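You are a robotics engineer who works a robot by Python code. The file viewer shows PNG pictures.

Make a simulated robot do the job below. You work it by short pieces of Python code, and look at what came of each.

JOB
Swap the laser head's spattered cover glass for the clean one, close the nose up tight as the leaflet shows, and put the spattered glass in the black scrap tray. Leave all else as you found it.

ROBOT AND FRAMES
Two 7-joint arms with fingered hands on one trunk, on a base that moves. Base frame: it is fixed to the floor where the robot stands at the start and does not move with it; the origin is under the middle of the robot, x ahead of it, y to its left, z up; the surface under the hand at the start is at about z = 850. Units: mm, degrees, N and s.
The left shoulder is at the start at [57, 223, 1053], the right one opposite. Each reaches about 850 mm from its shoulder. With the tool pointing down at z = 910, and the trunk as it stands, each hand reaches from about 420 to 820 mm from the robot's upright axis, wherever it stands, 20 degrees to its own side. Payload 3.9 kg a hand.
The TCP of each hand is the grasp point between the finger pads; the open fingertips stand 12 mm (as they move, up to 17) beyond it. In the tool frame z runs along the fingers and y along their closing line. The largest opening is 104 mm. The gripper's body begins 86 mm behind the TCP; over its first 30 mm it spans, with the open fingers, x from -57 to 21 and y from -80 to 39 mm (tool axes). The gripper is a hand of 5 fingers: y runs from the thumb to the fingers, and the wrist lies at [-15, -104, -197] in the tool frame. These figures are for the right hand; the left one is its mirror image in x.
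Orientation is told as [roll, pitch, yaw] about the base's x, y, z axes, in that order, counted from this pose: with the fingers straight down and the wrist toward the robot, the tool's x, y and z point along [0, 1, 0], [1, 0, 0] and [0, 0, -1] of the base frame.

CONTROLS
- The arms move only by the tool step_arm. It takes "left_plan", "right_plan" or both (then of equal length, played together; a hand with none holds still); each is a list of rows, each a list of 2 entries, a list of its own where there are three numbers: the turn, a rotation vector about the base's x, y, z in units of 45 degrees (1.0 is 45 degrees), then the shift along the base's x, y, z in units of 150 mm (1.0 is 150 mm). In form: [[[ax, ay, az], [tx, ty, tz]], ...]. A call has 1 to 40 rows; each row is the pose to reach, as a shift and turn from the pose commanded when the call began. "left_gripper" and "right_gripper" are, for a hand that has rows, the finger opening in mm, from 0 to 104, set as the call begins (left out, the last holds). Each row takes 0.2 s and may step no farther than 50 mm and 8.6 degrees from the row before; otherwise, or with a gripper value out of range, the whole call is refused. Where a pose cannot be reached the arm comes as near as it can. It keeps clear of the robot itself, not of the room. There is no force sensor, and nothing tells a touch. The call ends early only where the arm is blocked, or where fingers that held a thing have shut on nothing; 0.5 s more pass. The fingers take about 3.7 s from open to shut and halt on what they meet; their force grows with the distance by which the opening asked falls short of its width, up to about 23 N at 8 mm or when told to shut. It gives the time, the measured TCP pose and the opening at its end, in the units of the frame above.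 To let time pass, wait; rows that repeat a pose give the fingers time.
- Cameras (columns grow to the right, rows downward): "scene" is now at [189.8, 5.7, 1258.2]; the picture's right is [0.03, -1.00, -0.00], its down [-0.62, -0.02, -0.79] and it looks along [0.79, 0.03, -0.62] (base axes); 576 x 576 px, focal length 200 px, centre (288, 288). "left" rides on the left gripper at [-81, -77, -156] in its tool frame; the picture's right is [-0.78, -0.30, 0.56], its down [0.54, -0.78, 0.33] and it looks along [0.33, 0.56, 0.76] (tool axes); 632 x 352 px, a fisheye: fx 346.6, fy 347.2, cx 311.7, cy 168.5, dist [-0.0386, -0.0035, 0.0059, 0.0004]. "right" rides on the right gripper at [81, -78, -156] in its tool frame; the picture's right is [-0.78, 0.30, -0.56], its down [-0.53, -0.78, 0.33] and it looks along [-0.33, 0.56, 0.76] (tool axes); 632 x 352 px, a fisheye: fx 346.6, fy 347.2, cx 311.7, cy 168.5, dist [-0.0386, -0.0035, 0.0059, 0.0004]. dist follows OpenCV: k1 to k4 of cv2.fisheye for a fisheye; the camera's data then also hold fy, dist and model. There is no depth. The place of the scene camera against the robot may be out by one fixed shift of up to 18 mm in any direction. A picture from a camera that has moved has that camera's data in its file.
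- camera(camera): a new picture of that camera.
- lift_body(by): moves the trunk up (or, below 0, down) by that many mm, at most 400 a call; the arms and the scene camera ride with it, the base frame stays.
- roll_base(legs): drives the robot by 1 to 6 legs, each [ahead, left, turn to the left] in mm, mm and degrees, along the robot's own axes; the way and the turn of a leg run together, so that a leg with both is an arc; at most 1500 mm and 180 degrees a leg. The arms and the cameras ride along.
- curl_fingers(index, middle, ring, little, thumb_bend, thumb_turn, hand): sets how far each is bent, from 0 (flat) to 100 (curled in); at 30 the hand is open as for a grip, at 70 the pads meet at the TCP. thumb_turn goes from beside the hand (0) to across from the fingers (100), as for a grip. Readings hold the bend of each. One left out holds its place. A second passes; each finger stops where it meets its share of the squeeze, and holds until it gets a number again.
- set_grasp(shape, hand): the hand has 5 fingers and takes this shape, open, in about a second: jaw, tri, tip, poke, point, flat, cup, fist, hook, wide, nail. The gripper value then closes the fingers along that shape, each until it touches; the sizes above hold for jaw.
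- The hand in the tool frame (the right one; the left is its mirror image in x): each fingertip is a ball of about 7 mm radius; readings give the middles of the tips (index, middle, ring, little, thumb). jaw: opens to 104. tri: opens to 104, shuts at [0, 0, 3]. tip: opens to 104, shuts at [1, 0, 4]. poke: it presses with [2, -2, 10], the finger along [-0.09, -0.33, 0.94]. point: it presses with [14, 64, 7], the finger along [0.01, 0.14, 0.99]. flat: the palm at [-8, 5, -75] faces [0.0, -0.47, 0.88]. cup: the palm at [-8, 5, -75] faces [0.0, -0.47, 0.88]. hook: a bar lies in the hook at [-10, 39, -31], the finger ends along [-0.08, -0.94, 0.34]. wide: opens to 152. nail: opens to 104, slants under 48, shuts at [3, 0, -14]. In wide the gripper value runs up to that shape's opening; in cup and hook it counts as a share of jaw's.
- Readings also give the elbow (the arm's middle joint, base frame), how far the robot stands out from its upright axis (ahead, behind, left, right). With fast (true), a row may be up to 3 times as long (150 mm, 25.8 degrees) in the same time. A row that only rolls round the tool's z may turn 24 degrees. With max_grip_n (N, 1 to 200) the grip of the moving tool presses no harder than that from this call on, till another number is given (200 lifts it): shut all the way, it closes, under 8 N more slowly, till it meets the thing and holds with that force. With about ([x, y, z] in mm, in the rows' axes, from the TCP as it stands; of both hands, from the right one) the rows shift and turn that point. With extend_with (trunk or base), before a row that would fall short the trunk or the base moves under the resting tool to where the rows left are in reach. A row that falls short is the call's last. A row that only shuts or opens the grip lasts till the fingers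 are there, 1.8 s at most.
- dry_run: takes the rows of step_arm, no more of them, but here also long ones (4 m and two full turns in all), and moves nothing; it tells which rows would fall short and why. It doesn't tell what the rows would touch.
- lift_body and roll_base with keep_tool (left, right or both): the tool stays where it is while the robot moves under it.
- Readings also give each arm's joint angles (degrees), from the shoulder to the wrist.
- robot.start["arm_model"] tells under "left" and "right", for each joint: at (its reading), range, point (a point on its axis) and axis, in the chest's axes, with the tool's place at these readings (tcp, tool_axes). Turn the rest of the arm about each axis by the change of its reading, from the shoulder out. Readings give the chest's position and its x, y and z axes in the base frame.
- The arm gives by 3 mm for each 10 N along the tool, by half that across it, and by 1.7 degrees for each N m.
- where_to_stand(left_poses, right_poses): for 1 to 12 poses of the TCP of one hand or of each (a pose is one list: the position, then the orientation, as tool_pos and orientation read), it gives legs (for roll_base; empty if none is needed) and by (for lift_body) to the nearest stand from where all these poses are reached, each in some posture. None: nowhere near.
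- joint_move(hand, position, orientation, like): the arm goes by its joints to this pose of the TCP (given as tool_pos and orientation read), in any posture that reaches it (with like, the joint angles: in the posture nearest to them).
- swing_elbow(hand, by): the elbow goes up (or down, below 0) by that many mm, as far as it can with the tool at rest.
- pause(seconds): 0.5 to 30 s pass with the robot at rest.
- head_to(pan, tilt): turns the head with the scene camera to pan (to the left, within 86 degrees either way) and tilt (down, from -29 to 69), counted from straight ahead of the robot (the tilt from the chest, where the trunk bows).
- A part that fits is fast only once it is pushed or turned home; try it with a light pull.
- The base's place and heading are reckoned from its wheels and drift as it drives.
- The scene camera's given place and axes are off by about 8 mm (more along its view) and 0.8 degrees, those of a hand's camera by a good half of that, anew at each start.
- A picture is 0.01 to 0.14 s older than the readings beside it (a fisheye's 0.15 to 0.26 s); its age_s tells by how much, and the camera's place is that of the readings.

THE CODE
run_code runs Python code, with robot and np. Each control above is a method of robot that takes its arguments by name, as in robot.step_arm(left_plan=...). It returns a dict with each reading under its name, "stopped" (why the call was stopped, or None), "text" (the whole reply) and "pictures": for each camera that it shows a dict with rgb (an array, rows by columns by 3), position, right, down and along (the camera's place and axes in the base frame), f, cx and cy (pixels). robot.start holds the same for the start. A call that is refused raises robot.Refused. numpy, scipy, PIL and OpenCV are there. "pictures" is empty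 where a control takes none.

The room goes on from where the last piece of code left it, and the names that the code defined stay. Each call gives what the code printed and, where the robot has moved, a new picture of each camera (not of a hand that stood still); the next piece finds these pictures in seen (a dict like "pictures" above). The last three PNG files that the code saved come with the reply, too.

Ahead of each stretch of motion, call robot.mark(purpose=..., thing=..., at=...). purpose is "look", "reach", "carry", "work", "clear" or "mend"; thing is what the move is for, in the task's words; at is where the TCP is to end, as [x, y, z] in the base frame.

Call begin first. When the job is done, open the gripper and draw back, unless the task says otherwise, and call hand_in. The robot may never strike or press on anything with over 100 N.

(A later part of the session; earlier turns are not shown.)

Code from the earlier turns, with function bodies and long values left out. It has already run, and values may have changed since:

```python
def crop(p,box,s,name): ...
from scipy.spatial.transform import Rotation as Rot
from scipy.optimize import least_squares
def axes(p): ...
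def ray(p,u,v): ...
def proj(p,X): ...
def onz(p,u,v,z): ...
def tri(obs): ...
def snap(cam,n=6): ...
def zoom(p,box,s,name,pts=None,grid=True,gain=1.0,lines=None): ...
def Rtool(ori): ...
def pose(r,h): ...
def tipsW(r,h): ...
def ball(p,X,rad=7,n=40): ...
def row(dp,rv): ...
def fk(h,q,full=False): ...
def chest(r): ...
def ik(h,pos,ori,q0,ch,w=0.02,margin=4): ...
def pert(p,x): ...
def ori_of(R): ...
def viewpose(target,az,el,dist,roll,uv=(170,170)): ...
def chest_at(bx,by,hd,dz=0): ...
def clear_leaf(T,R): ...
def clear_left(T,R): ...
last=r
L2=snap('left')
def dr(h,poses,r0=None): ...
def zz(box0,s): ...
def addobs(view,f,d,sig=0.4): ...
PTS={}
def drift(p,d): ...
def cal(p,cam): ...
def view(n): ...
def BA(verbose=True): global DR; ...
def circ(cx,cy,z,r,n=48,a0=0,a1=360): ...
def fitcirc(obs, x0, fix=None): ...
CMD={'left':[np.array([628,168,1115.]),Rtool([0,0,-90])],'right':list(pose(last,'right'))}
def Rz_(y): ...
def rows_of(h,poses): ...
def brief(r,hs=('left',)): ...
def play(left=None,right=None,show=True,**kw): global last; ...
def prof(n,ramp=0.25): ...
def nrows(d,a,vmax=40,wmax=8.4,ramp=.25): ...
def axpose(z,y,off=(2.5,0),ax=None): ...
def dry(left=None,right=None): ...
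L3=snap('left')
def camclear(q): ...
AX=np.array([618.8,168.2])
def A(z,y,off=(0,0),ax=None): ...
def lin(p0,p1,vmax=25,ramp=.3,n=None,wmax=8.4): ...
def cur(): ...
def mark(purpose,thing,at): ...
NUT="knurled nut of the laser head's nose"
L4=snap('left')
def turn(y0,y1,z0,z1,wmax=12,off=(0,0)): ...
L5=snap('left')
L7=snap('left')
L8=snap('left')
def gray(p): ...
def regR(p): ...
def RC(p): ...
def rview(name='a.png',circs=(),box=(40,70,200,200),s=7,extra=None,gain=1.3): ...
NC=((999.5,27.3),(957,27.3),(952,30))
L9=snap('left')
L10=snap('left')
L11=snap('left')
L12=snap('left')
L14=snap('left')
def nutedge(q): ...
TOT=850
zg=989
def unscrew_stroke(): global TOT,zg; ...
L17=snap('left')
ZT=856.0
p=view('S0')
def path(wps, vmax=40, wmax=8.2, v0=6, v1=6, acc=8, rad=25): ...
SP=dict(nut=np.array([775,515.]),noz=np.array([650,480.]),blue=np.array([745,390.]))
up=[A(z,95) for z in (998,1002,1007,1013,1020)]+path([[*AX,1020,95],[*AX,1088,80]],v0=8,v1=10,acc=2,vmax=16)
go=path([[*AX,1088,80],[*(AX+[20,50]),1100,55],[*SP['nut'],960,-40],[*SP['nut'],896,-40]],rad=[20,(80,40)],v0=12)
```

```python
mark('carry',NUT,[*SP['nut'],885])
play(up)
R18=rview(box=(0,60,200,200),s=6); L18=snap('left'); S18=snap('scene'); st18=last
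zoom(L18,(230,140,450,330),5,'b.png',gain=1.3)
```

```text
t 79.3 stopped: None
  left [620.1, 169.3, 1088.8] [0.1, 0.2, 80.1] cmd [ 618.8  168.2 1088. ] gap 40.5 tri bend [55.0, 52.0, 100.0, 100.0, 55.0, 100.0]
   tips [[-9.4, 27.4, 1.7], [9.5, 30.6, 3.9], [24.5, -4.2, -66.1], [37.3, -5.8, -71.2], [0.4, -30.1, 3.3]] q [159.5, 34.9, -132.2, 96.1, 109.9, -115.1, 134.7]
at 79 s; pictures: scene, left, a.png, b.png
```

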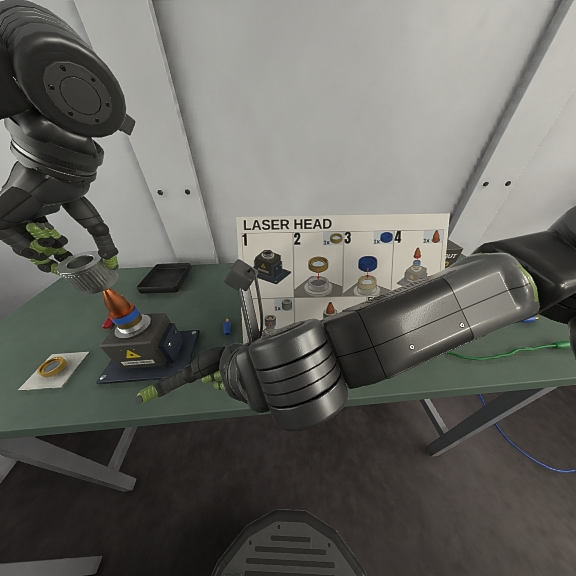

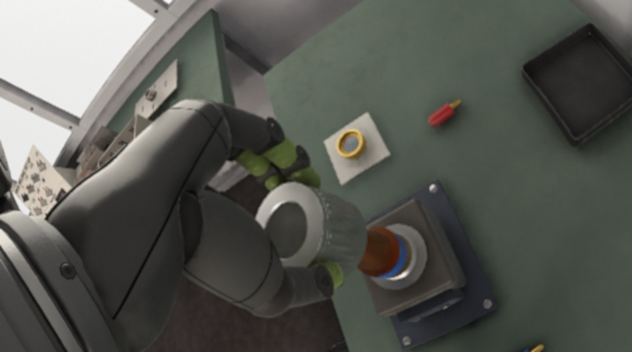

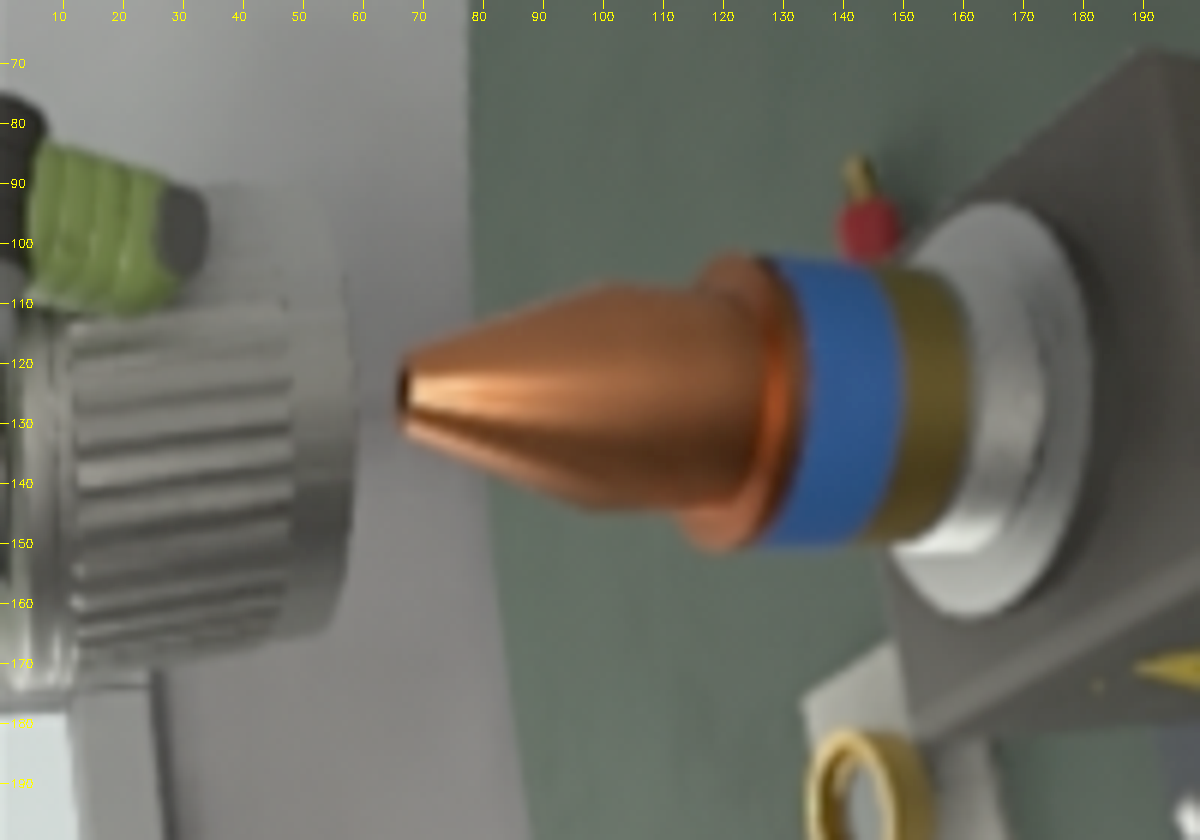

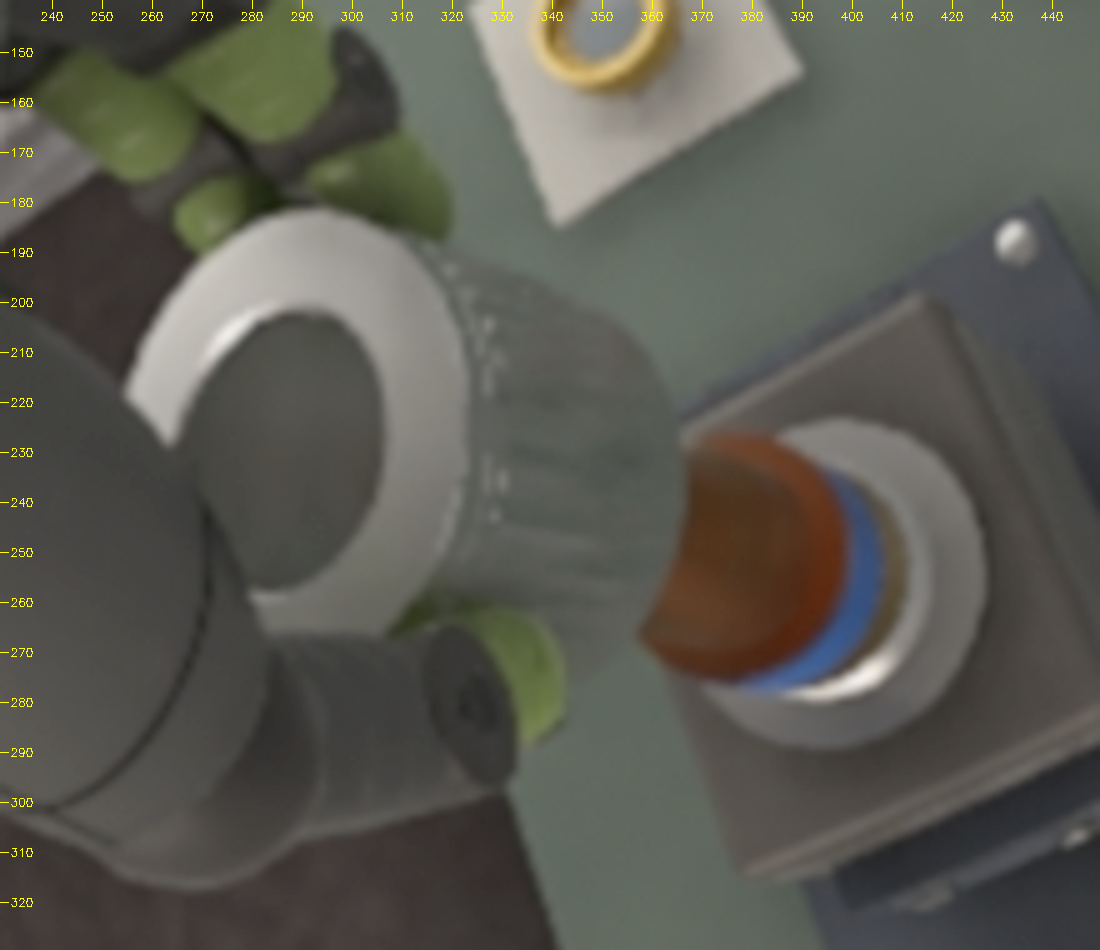

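```python
def circ3(c_,tilt,h,r_,n=360):
    Rm=Rot.from_rotvec(np.radians([tilt[0],tilt[1],0])).as_matrix(); th=np.linspace(0,2*np.pi,n,endpoint=False)
    return np.c_[r_*np.cos(th),r_*np.sin(th),np.full(n,h)]@Rm.T+c_
def sdist(poly,uv):
    uv=np.atleast_2d(uv); i=np.argmin(((poly[None]-uv[:,None])**2).sum(2),1)
    tg=poly[(i+1)%len(poly)]-poly[i-1]; tg/=np.linalg.norm(tg,axis=1)[:,None]; d=uv-poly[i]
    return d[:,0]*tg[:,1]-d[:,1]*tg[:,0]
def fitpart(obs,x0,prior=None):
    # obs: (pic,h,r,uvs); x=[cx,cy,cz,tx,ty]
    def f(x):
        res=[sdist(proj(p,circ3(x[:3],x[3:5],h,r_)),np.array(uvs)) for p,h,r_,uvs in obs]
        if prior is not None: res.append(.5*(x-np.array(x0))/prior)
        return np.concatenate(res)
    s_=least_squares(f,np.array(x0,float),diff_step=None,loss='soft_l1',f_scale=.7); return s_.x,np.sqrt(np.mean(s_.fun**2))
pl=cal(L18,'left'); fl_=zz((230,140),5); fr_=zz((0,60),6)
ob=[(pl,42.5,15.7,[fl_(*a) for a in [(300,306),(350,322),(385,440),(365,535),(320,580),(275,591),(195,390)]]),
(pl,42.5,26.3,[fl_(*a) for a in [(310,208),(210,255),(140,360),(420,262),(468,410),(450,540)]]),
(pl,0,26,[fl_(*a) for a in [(630,325),(675,400),(686,480),(668,575)]]),
(R18,0,26,[fr_(*a) for a in [(320,205),(345,300),(358,420),(352,540),(335,615)]])]
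x,e=fitpart(ob,[*AX,1060,0,0]); print('nut',x,e)
# stack layers from the side view
def zfront(p,u,v,r_):
    return least_squares(lambda z:sdist(proj(p,circ3([*AX,z[0]],[0,0],0,r_)),[u,v]),[tri_z(p,u,v,r_)]).x[0]
def tri_z(p,u,v,r_):
    o,d=ray(p,u,v); D=np.linalg.norm(AX-o[:2])-r_; return o[2]+d[2]*D/np.linalg.norm(d[:2])
for n,X,Y,r_ in (('flange top edge',788,400,19),('noz/blue',807,400,19),('blue/glass',903,405,19),('glass/seat',970,410,19),('seat foot',1043,410,21),('flange',1091,410,30)):
    print(n,tri_z(R18,*fr_(X,Y),r_))
zoom(R18,(80,80,200,170),10,'a.png',pts=[proj(R18,circ(*AX,z,r_)) for z,r_ in ((1014,14),(995,19),(992,19),(977.5,19),(966.5,19),(966,21),(954,21))],gain=1.3)
zoom(S18,(85,275,165,355),12,'b.png',pts=[proj(cal(S18,'scene'),circ(*AX,z,r_)) for z,r_ in ((1014,14),(995,19),(992,19),(977.5,19),(966.5,19),(966,21),(954,21))],gain=1.3)
```

```text
nut [ 617.05  170.56 1057.26   -0.34   -6.58] 0.4450553600542255
flange top edge 993.3863502774556
noz/blue 990.4622482637836
blue/glass 975.1972785447836
glass/seat 964.0407935795455
seat foot 952.8614061426856
flange 951.0864153172072
at 79 s; pictures: a.png, b.png
```

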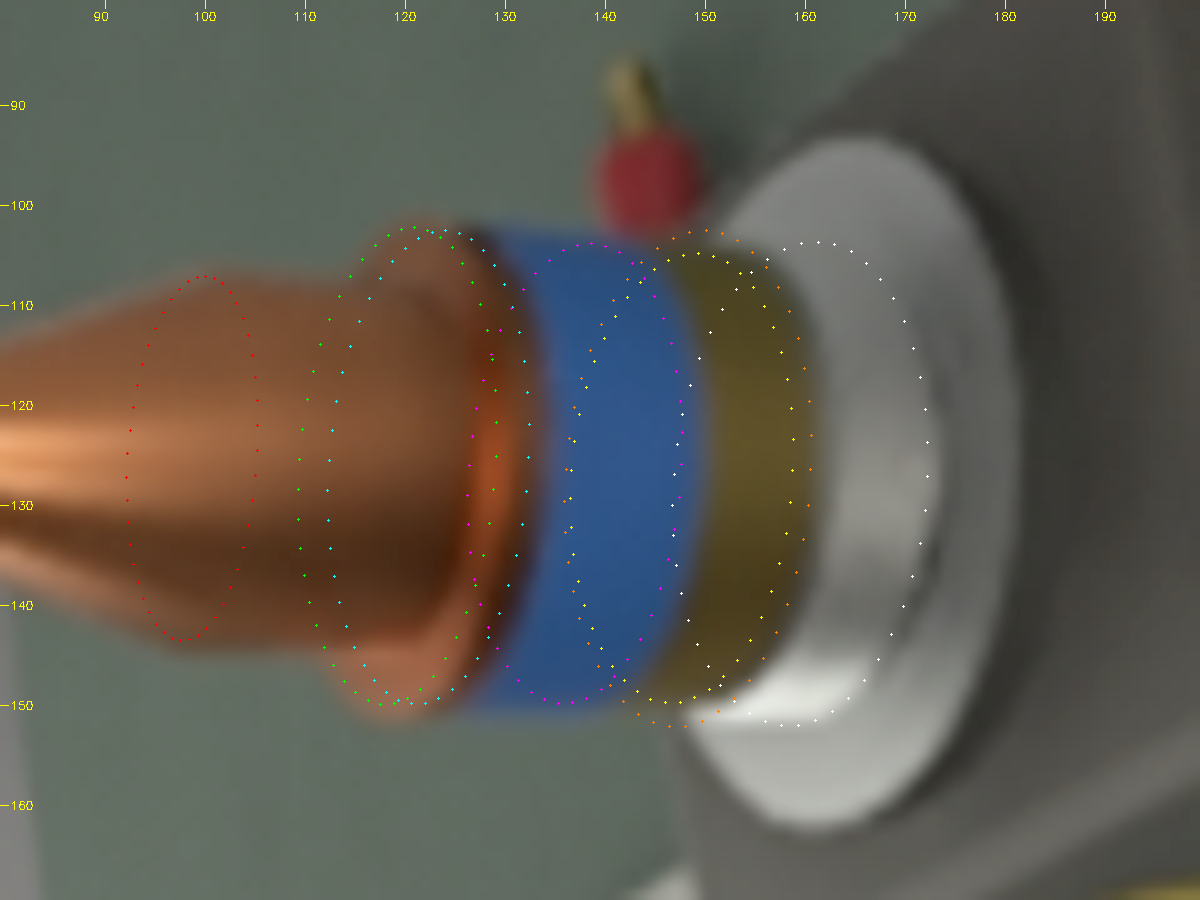

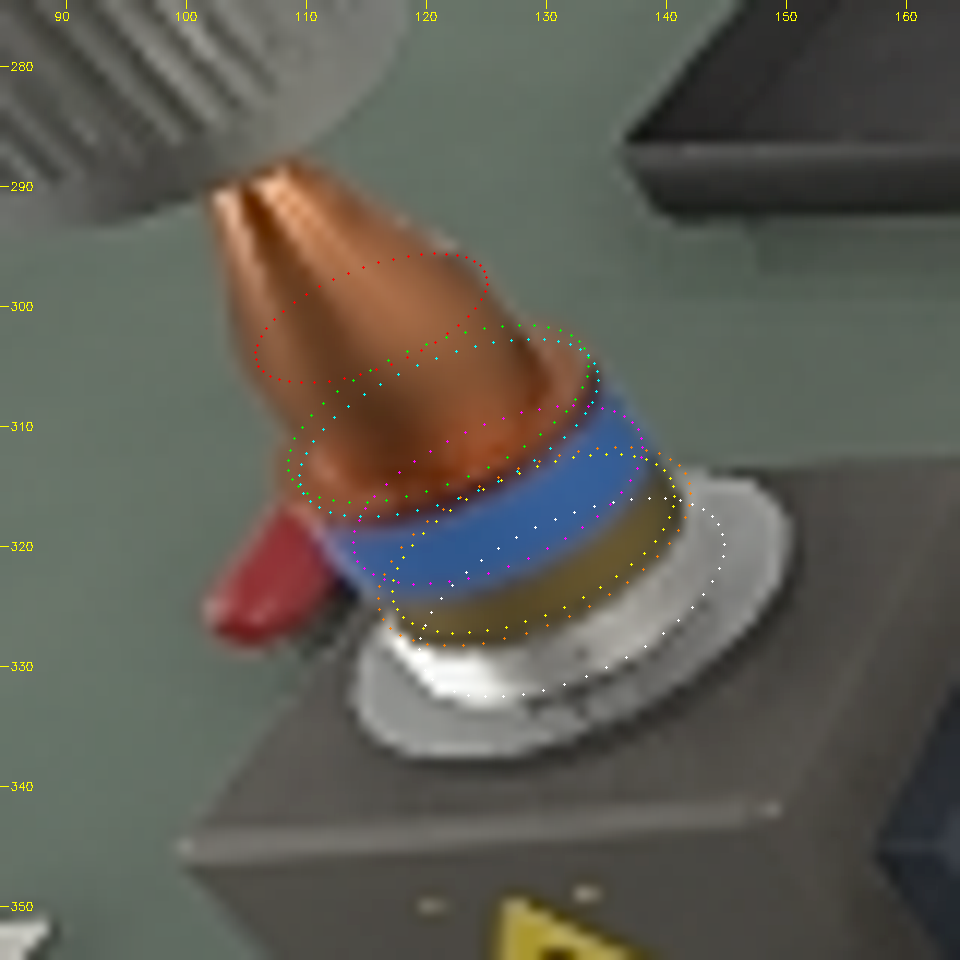

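```python
REF=R18; SREF=S18
def at(xy,z,y=-40): return (np.array([xy[0],xy[1],z],float),Rz_(y))
play(go+[at(SP['nut'],z) for z in (892,889.5)])
L19=snap('left'); st19=last; R19=rview(box=(70,130,190,250),s=8)
zoom(L19,(230,140,450,330),5,'b.png',gain=1.3)
```

```text
t 84.3 stopped: None
  left [774.4, 515.3, 889.9] [0.0, 0.2, -39.8] cmd [775.  515.  889.5] gap 40.1 tri bend [55.0, 52.0, 100.0, 100.0, 55.0, 100.0]
   tips [[-8.9, 26.2, 3.6], [8.7, 30.5, 4.1], [24.5, -4.2, -66.1], [37.3, -5.8, -71.2], [0.4, -30.1, 3.3]] q [114.4, 71.3, -107.7, 30.9, 128.8, -75.8, -66.4]
at 84 s; pictures: scene, left, a.png, b.png
```

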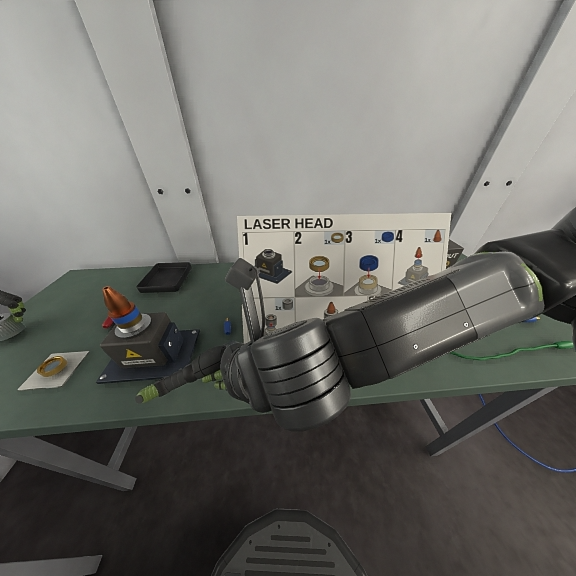

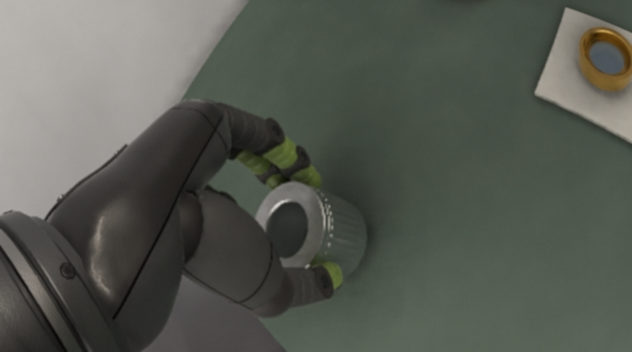

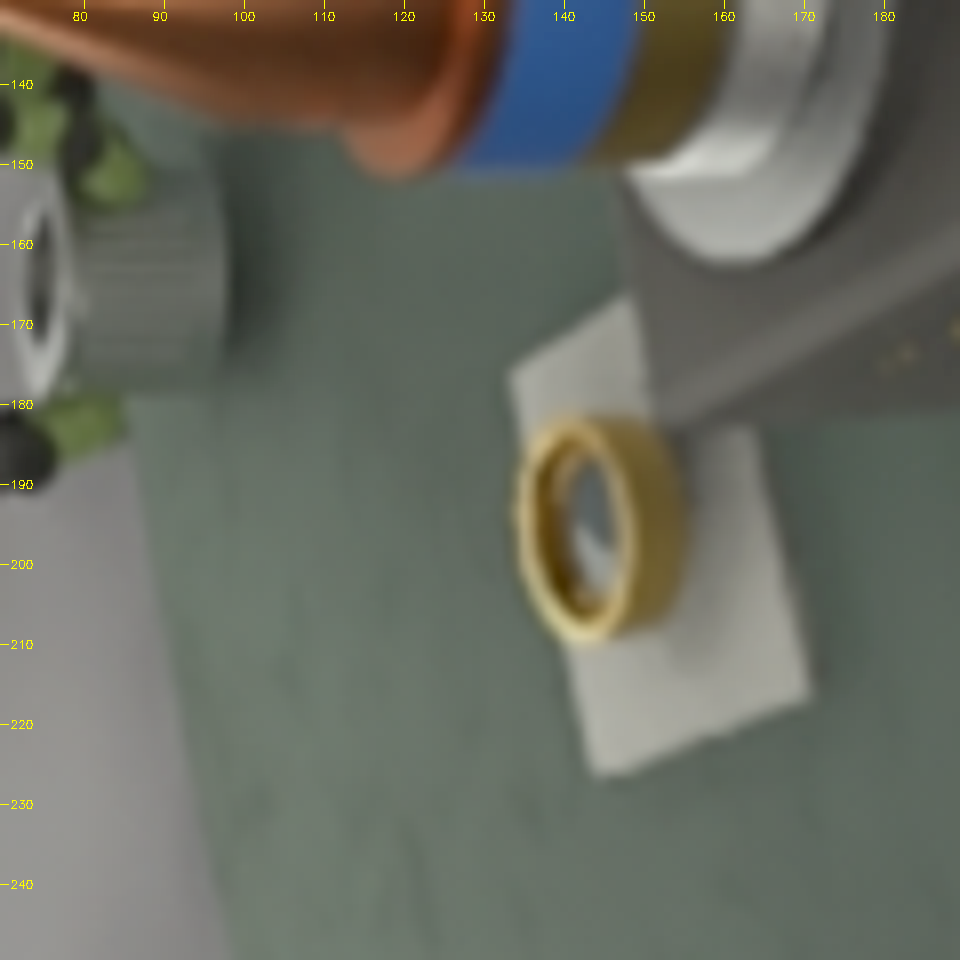

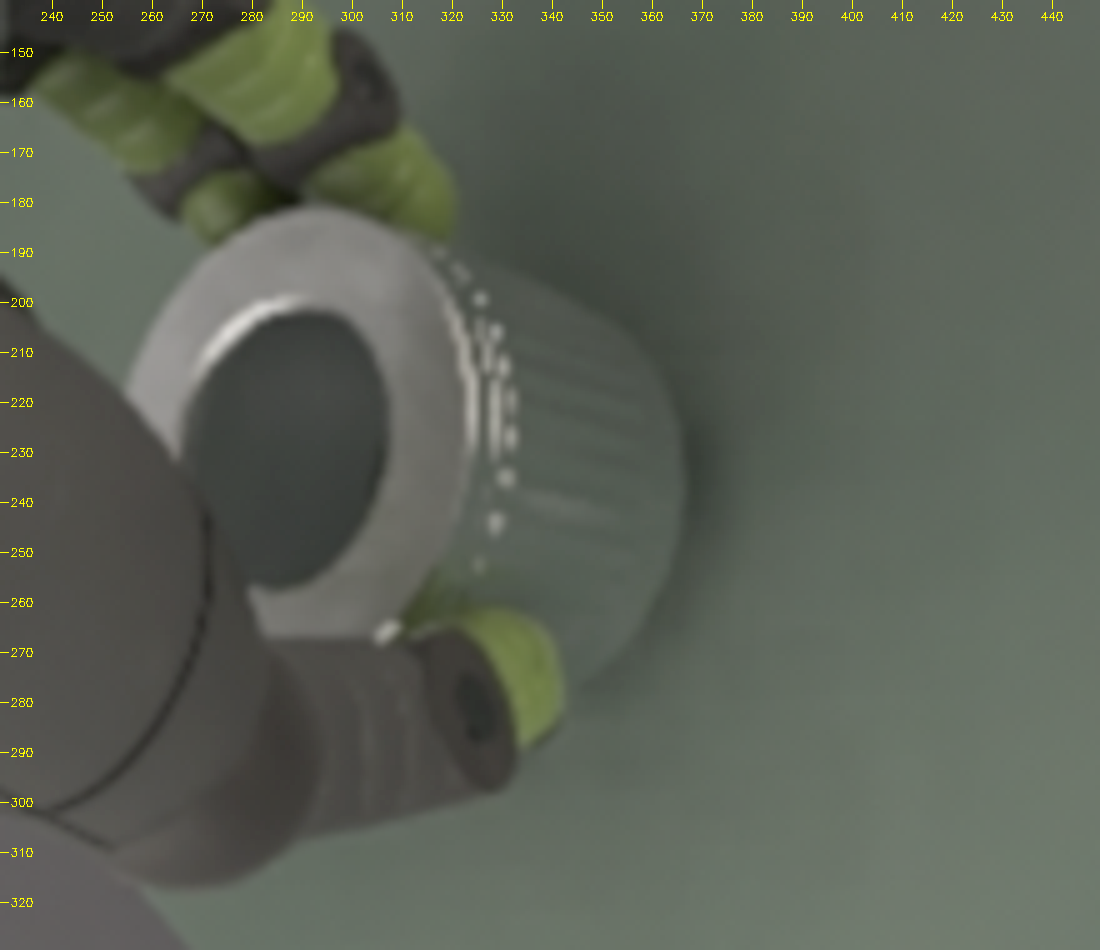

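```python
play([at(SP['nut'],887.3)])
mark('clear',NUT,[*SP['nut'],940])
play([cur()],left_gripper=68)
L20=snap('left'); st20=last; R20=rview(box=(40,120,140,220),s=9)
zoom(L20,(230,140,450,330),5,'b.png',gain=1.3)
```

```text
t 84.8 stopped: None
  left [774.6, 515.2, 887.1] [0.0, 0.2, -39.8] cmd [775.  515.  887.3] gap 40.1 tri bend [55.0, 52.0, 100.0, 100.0, 55.0, 100.0]
   tips [[-8.9, 26.2, 3.6], [8.7, 30.5, 4.1], [24.5, -4.2, -66.1], [37.3, -5.8, -71.2], [0.4, -30.1, 3.3]] q [114.2, 71.7, -107.6, 31.6, 128.8, -75.4, -66.3]
t 86.6 stopped: None
  left [774.7, 515.0, 887.5] [0.0, 0.2, -39.8] cmd [775.  515.  887.3] gap 67.4 tri bend [44.0, 43.0, 96.0, 97.0, 44.0, 99.0]
   tips [[-8.5, 40.9, 3.9], [8.8, 41.0, 3.8], [24.6, -7.4, -55.6], [36.2, -8.5, -62.5], [0.2, -41.1, 3.5]] q [114.2, 71.6, -107.6, 31.5, 128.8, -75.5, -66.3]
at 87 s; pictures: scene, left, a.png, b.png
```

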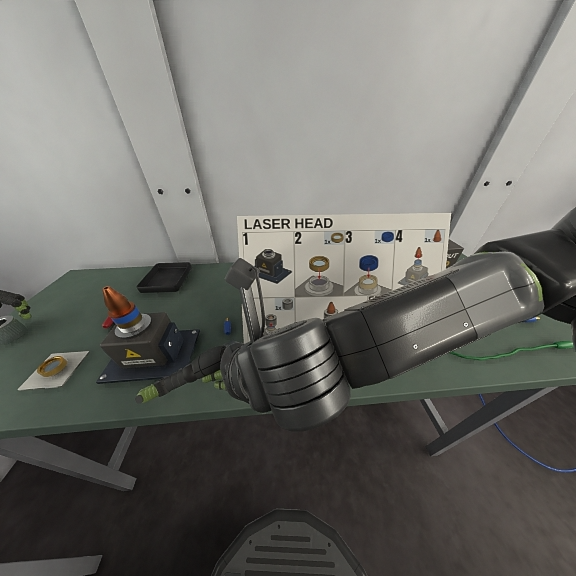

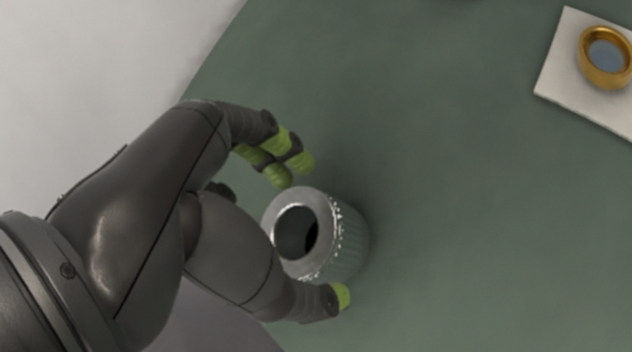

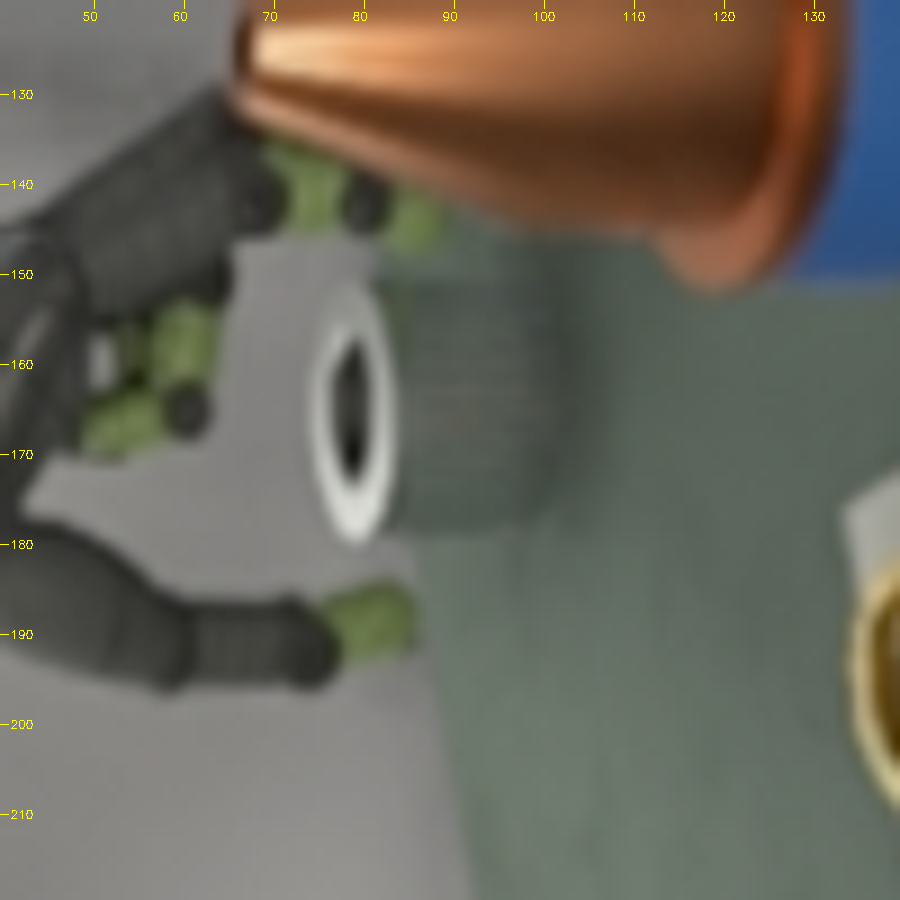

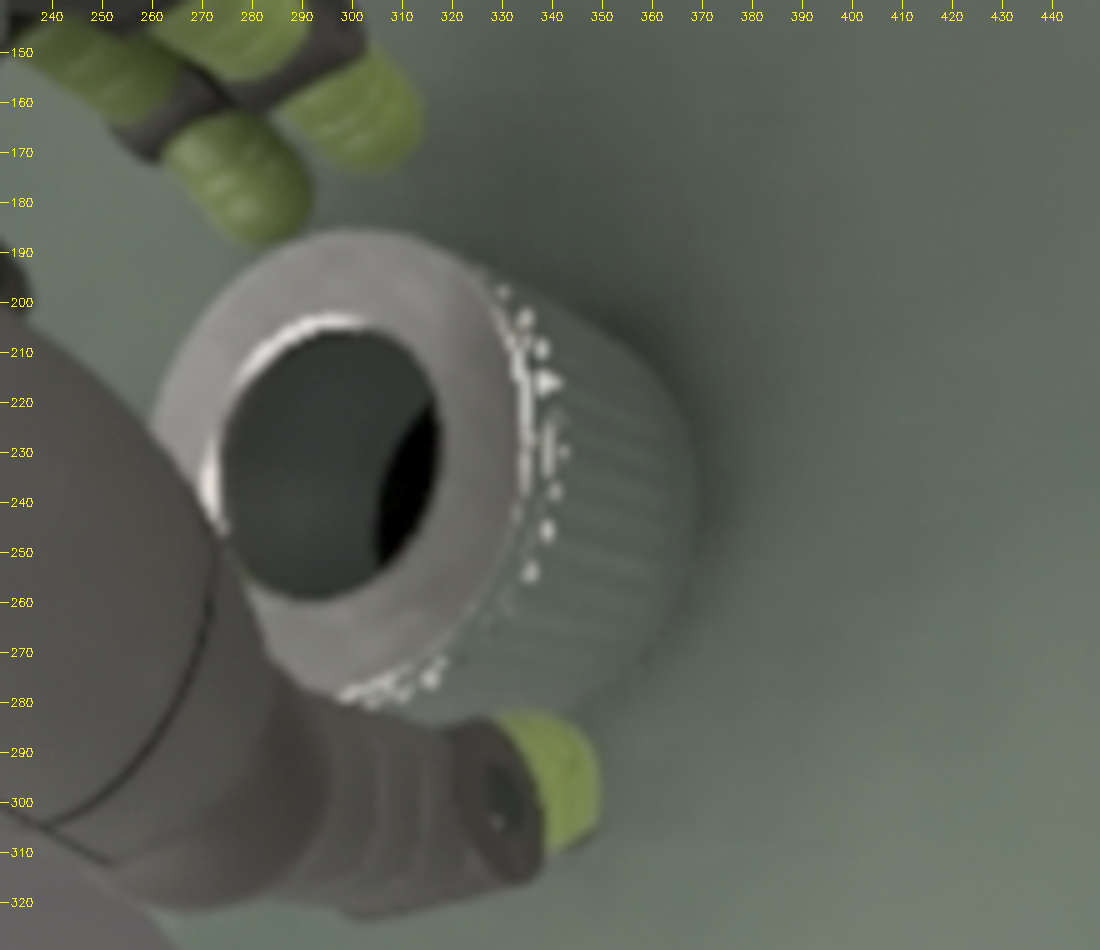

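```python
pl=cal(L20,'left'); fr_=zz((40,120),9)
ob=[(pl,42.5,15.7,[fl_(*a) for a in [(355,328),(410,350),(440,440),(425,520),(375,580),(315,601),(255,585)]]),
(pl,42.5,26.3,[fl_(*a) for a in [(355,229),(250,265),(175,360),(470,265),(526,420),(505,560),(400,680)]]),
(pl,0,26,[fl_(*a) for a in [(640,345),(685,410),(698,490),(680,600)]])]
print(fitpart(ob,[*SP['nut'],856,0,0],prior=np.array([99,99,99,.2,.2])))
ob2=ob+[(R20,42.5,26.3,[fr_(*a) for a in [(312,410),(396,410),(357,543),(350,283)]])]
x,e=fitpart(ob2,[*SP['nut'],856,0,0],prior=np.array([99,99,99,.2,.2])); print(x,e); NUTPOS=x.copy()
NOZ='copper nozzle'
g=A(1008.5,-40,(0,1))
P_=path([[*SP['nut'],887.3,-40],[*SP['nut'],1000,-40],[*g[0][:2],1100,-40],[*g[0],-40]],rad=[(70,110),(110,40)],v0=10,v1=5,vmax=45,acc=7)
print(np.array([p[0] for p in P_]).round(),dry(P_))
```

```text
(array([776.37, 520.59, 854.75,  -0.17,  -0.04]), np.float64(0.7014619748965996))
[777.13 520.61 853.66  -0.19  -0.05] 0.7621761840479216
[[ 775.  515.  900.]
 [ 775.  515.  920.]
 [ 774.  514.  946.]
 [ 769.  502.  976.]
 [ 757.  475. 1003.]
 [ 740.  439. 1021.]
 [ 723.  400. 1033.]
 [ 706.  362. 1044.]
 [ 688.  323. 1055.]
 [ 670.  285. 1067.]
 [ 653.  246. 1077.]
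 [ 636.  209. 1083.]
 [ 622.  178. 1078.]
 [ 618.  169. 1053.]
 [ 618.  169. 1032.]
 [ 618.  169. 1017.]
 [ 618.  169. 1008.]] every row is in reach
at 87 s; pictures: scene
```

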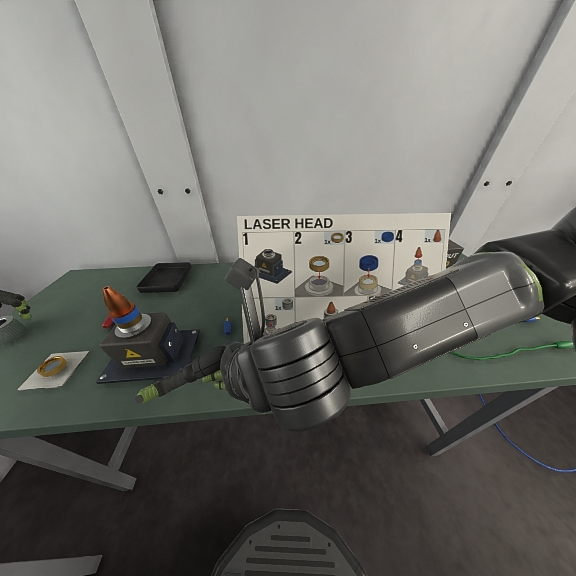

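```python
mark('reach',NOZ,g[0])
play(P_[:-3],show=False)
play(P_[-3:],left_gripper=42)
L21=snap('left'); st21=last; R21=rview(circs=((1014,14.5),(994,20),(991,20),(975.7,20),(964.7,20)))
pl=cal(L21,'left')
zoom(L21,(230,140,450,330),5,'b.png',gain=1.3,pts=[proj(pl,circ(*AX,z,r_)) for z,r_ in ((1043,4.5),(994,20),(991,20),(975.7,20),(964.7,20),(952,30))])
```

```text
t 91.6 stopped: None
  left [618.7, 168.8, 1009.5] [0.0, 0.2, -39.8] cmd [ 618.03  168.84 1008.5 ] gap 42.2 tri bend [54.0, 54.0, 95.0, 96.0, 53.0, 100.0]
   tips [[-9.3, 27.9, 4.2], [8.5, 28.0, 4.1], [24.4, -6.6, -55.1], [36.7, -8.6, -62.1], [-0.4, -29.2, 2.7]] q [141.3, 78.1, -105.8, 117.7, 97.3, -73.4, 19.7]
at 92 s; pictures: scene, left, a.png, b.png
```

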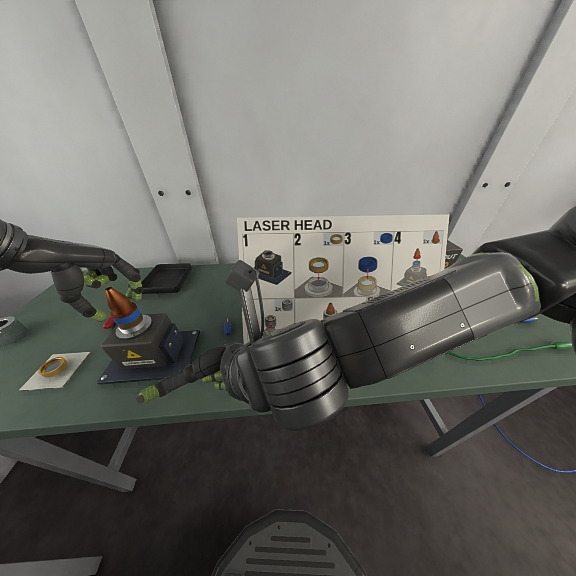

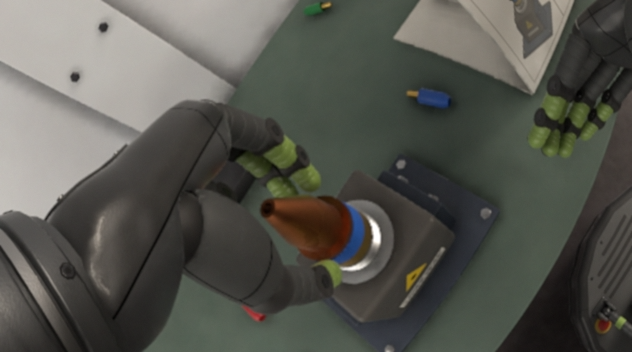

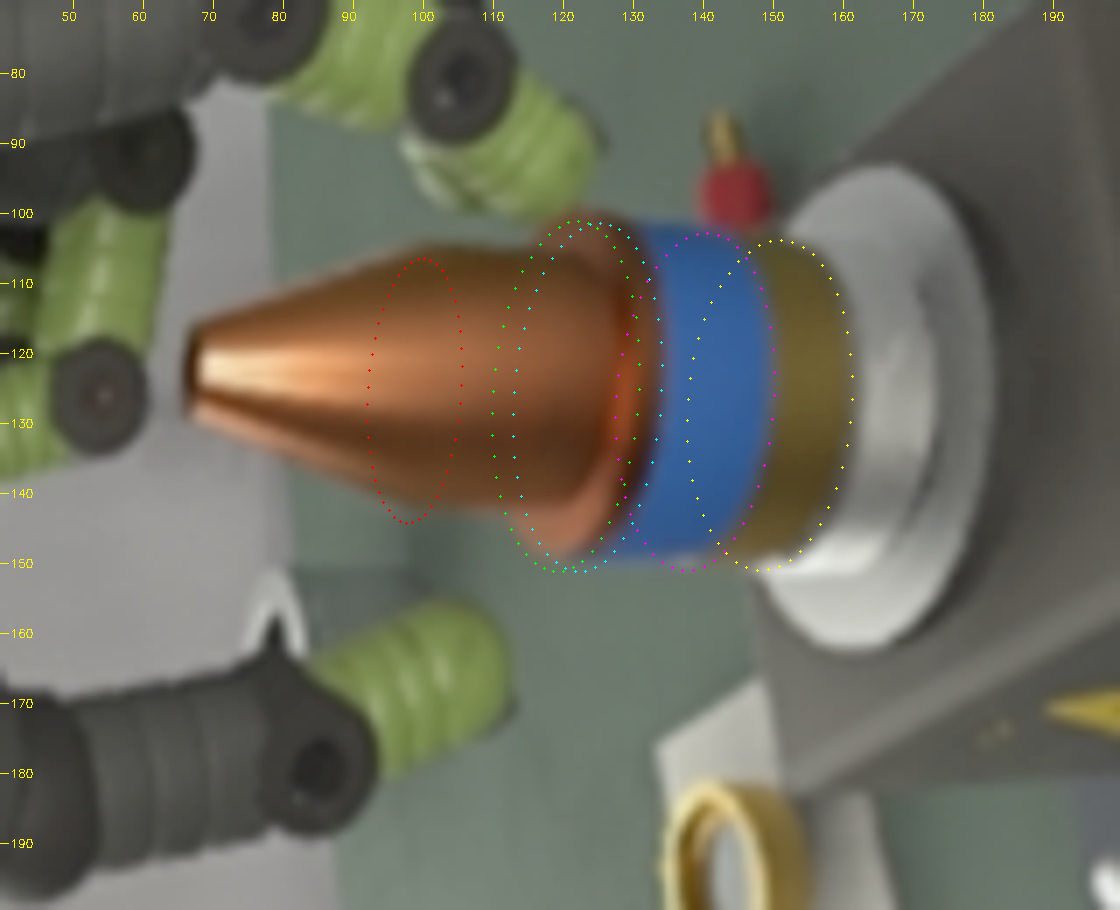

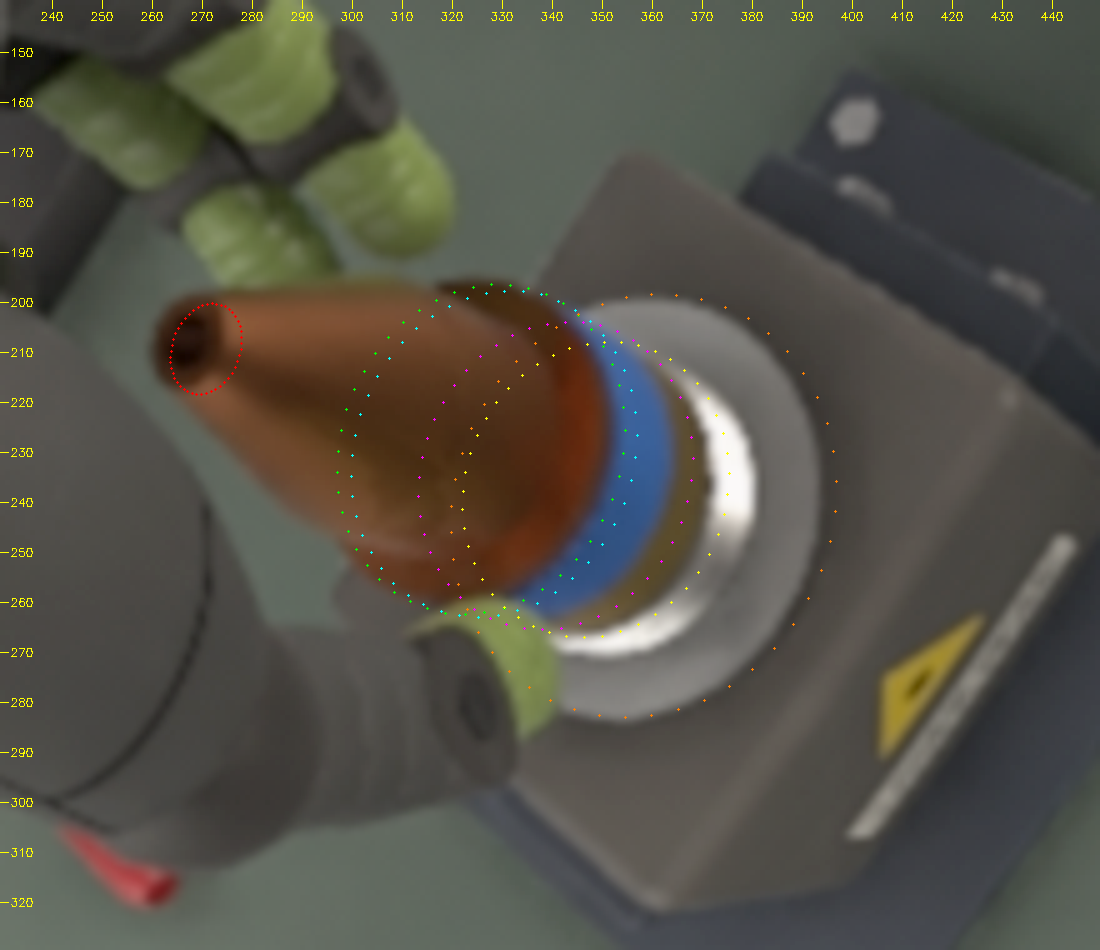

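```python
S21=snap('scene')
zoom(R21,(60,60,200,200),7,'a.png',pts=[np.vstack([ball(R21,X) for X in tipsW(last,'left')[[0,1,2,4]]])],gain=1.3)
ps=cal(S21,'scene')
zoom(S21,(60,260,170,350),9,'b.png',pts=[np.vstack([ball(ps,X,n=20) for X in tipsW(last,'left')[[0,1,2,4]]])]+[proj(ps,circ(*AX,z,r_)) for z,r_ in ((1043,4.5),(994,20),(952,30))]+[proj(ps,[PTS[k] for k in('FL','FR','BR','dot')])],gain=1.3)
def blob(p,uv,rad):
    g_=gray(p); u,v=uv
    for _ in range(4):
        yy,xx=np.mgrid[:g_.shape[0],:g_.shape[1]]; m=np.hypot(xx-u,yy-v)<rad*1.45
        a=p['rgb'].astype(float); w=a[...,0]-np.maximum(0,a[...,1]-a[...,0])*3
        lo=np.percentile(w[m],20); hi=np.percentile(w[m],75); ww=np.clip((w-lo)/(hi-lo)-.3,0,.5)*m
        u,v=(ww*xx).sum()/ww.sum(),(ww*yy).sum()/ww.sum()
    return np.array([u,v])
vis={'L4':(L4,('FL','BL')),'L5':(L5,('BL','BR')),'L8':(L8,('BR','FR')),'L9':(L9,('BL','BR','FR')),'L11':(L11,('BR','FR')),'L12':(L12,('BL','BR','FR')),'L14':(L14,('BR','FR')),'L17':(L17,('BL','BR','FR')),'L18':(L18,('BL','BR','FR')),'L21':(L21,('BR','FR')),'L3':(L3,('FL','BL')),'L2':(L2,('FL','BL','FR')),'L7':(L7,('FL','FR')),'L10':(L10,('FL','FR'))}
for n,(p,ks) in vis.items():
    q=cal(p,'left'); out=[]
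    for k in ks:
        uv=proj(q,PTS[k])[0]; rad=5*346/np.linalg.norm(PTS[k]-q['position']); out.append(f"{k} {uv.round()} {blob(p,uv,rad)-uv}")
    print(n,out)
```

```text
L4 ['FL [479. 195.] [-0.77  0.28]', 'BL [468. 318.] [-0.7   0.14]']
L5 ['BL [420. 157.] [ 0.26 -1.78]', 'BR [464. 323.] [ 1.29 -1.58]']
L8 ['BR [474. 189.] [-1.51 -1.34]', 'FR [475. 311.] [-0.6  -1.37]']
L9 ['BL [430. 159.] [-0.79 -1.49]', 'BR [459. 329.] [ 0.22 -0.74]', 'FR [349. 342.] [-0.09 -0.44]']
L11 ['BR [474. 191.] [-1.65 -1.2 ]', 'FR [475. 312.] [-1.22 -1.47]']
L12 ['BL [430. 161.] [-2.91 -2.99]', 'BR [458. 330.] [ 3.75 -3.29]', 'FR [349. 343.] [3.15 0.89]']
L14 ['BR [474. 191.] [-0.42 -0.63]', 'FR [475. 313.] [ 0.05 -1.03]']
L17 ['BL [431. 162.] [-0.68 -1.53]', 'BR [459. 329.] [ 0.28 -1.  ]', 'FR [351. 342.] [-0.03 -1.02]']
L18 ['BL [433. 189.] [-0.26 -1.12]', 'BR [487. 305.] [ 0.31 -1.52]', 'FR [405. 342.] [ 0.58 -1.75]']
L21 ['BR [403. 163.] [-2.5   0.92]', 'FR [488. 212.] [-2.99  0.7 ]']
L3 ['FL [482. 209.] [-0.18  0.85]', 'BL [473. 317.] [-0.18  0.76]']
L2 ['FL [488. 309.] [ 1.07 -0.3 ]', 'BL [408. 331.] [ 0.72 -0.19]', 'FR [456. 190.] [ 0.43 -1.3 ]']
L7 ['FL [484. 298.] [-0.9   3.16]', 'FR [399. 157.] [2.04 0.1 ]']
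L10 ['FL [482. 299.] [-1.29  4.  ]', 'FR [398. 157.] [ 3.75 -0.21]']
at 92 s; pictures: a.png, b.png
```

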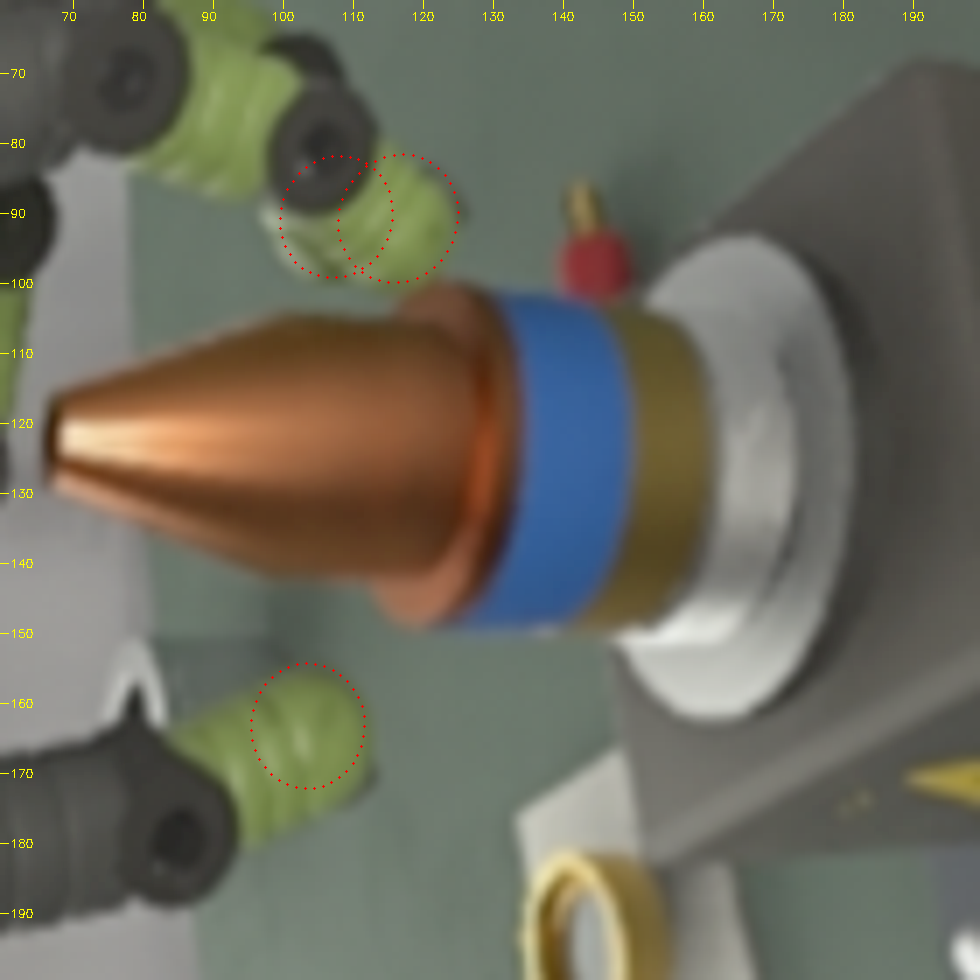

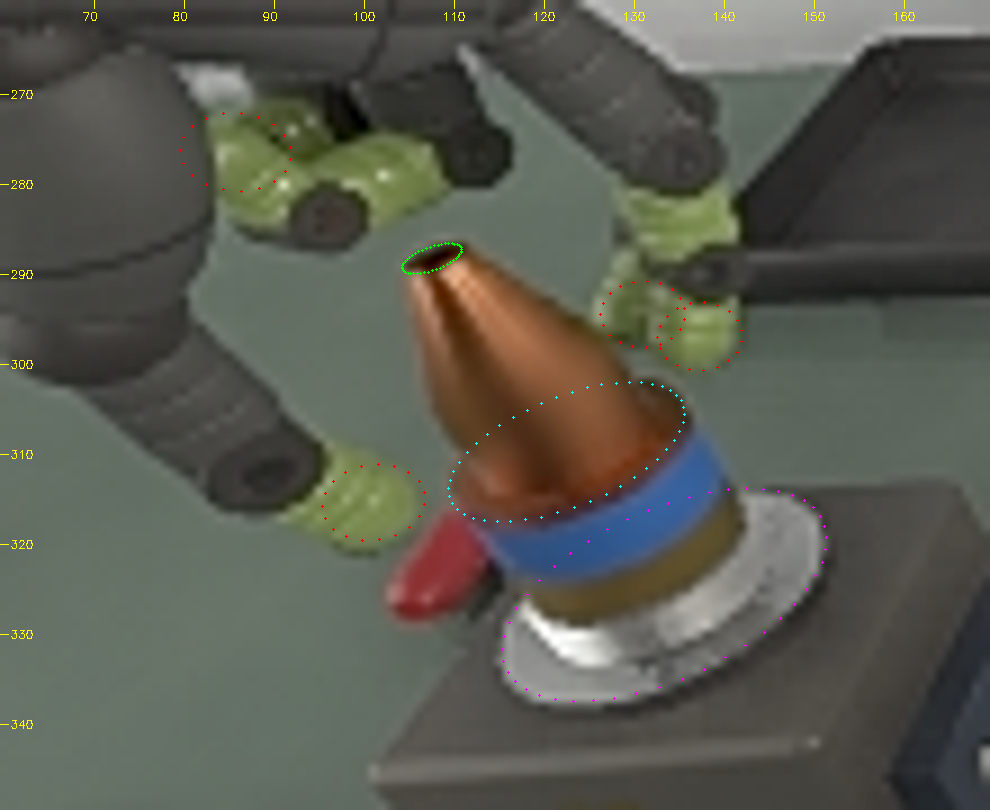

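```python
play([cur()],left_gripper=0,max_grip_n=8)
SC=((1014,14.5),(994,20),(991,20),(975.7,20),(964.7,20))
L22=snap('left'); st22=last; R22=rview(circs=SC)
zoom(L22,(230,140,450,330),5,'b.png',gain=1.3)
```

```text
t 93.1 stopped: None
  left [618.6, 168.7, 1009.0] [0.0, 0.2, -39.8] cmd [ 618.03  168.84 1008.5 ] gap 25.2 tri bend [62.0, 62.0, 98.0, 99.0, 59.0, 100.0]
   tips [[-9.0, 17.4, 3.0], [8.9, 18.4, 4.7], [24.5, -6.4, -59.9], [36.6, -8.4, -66.5], [-0.6, -21.5, 3.2]] q [141.3, 78.1, -105.9, 117.8, 97.3, -73.4, 19.8]
at 93 s; pictures: scene, left, a.png, b.png
```

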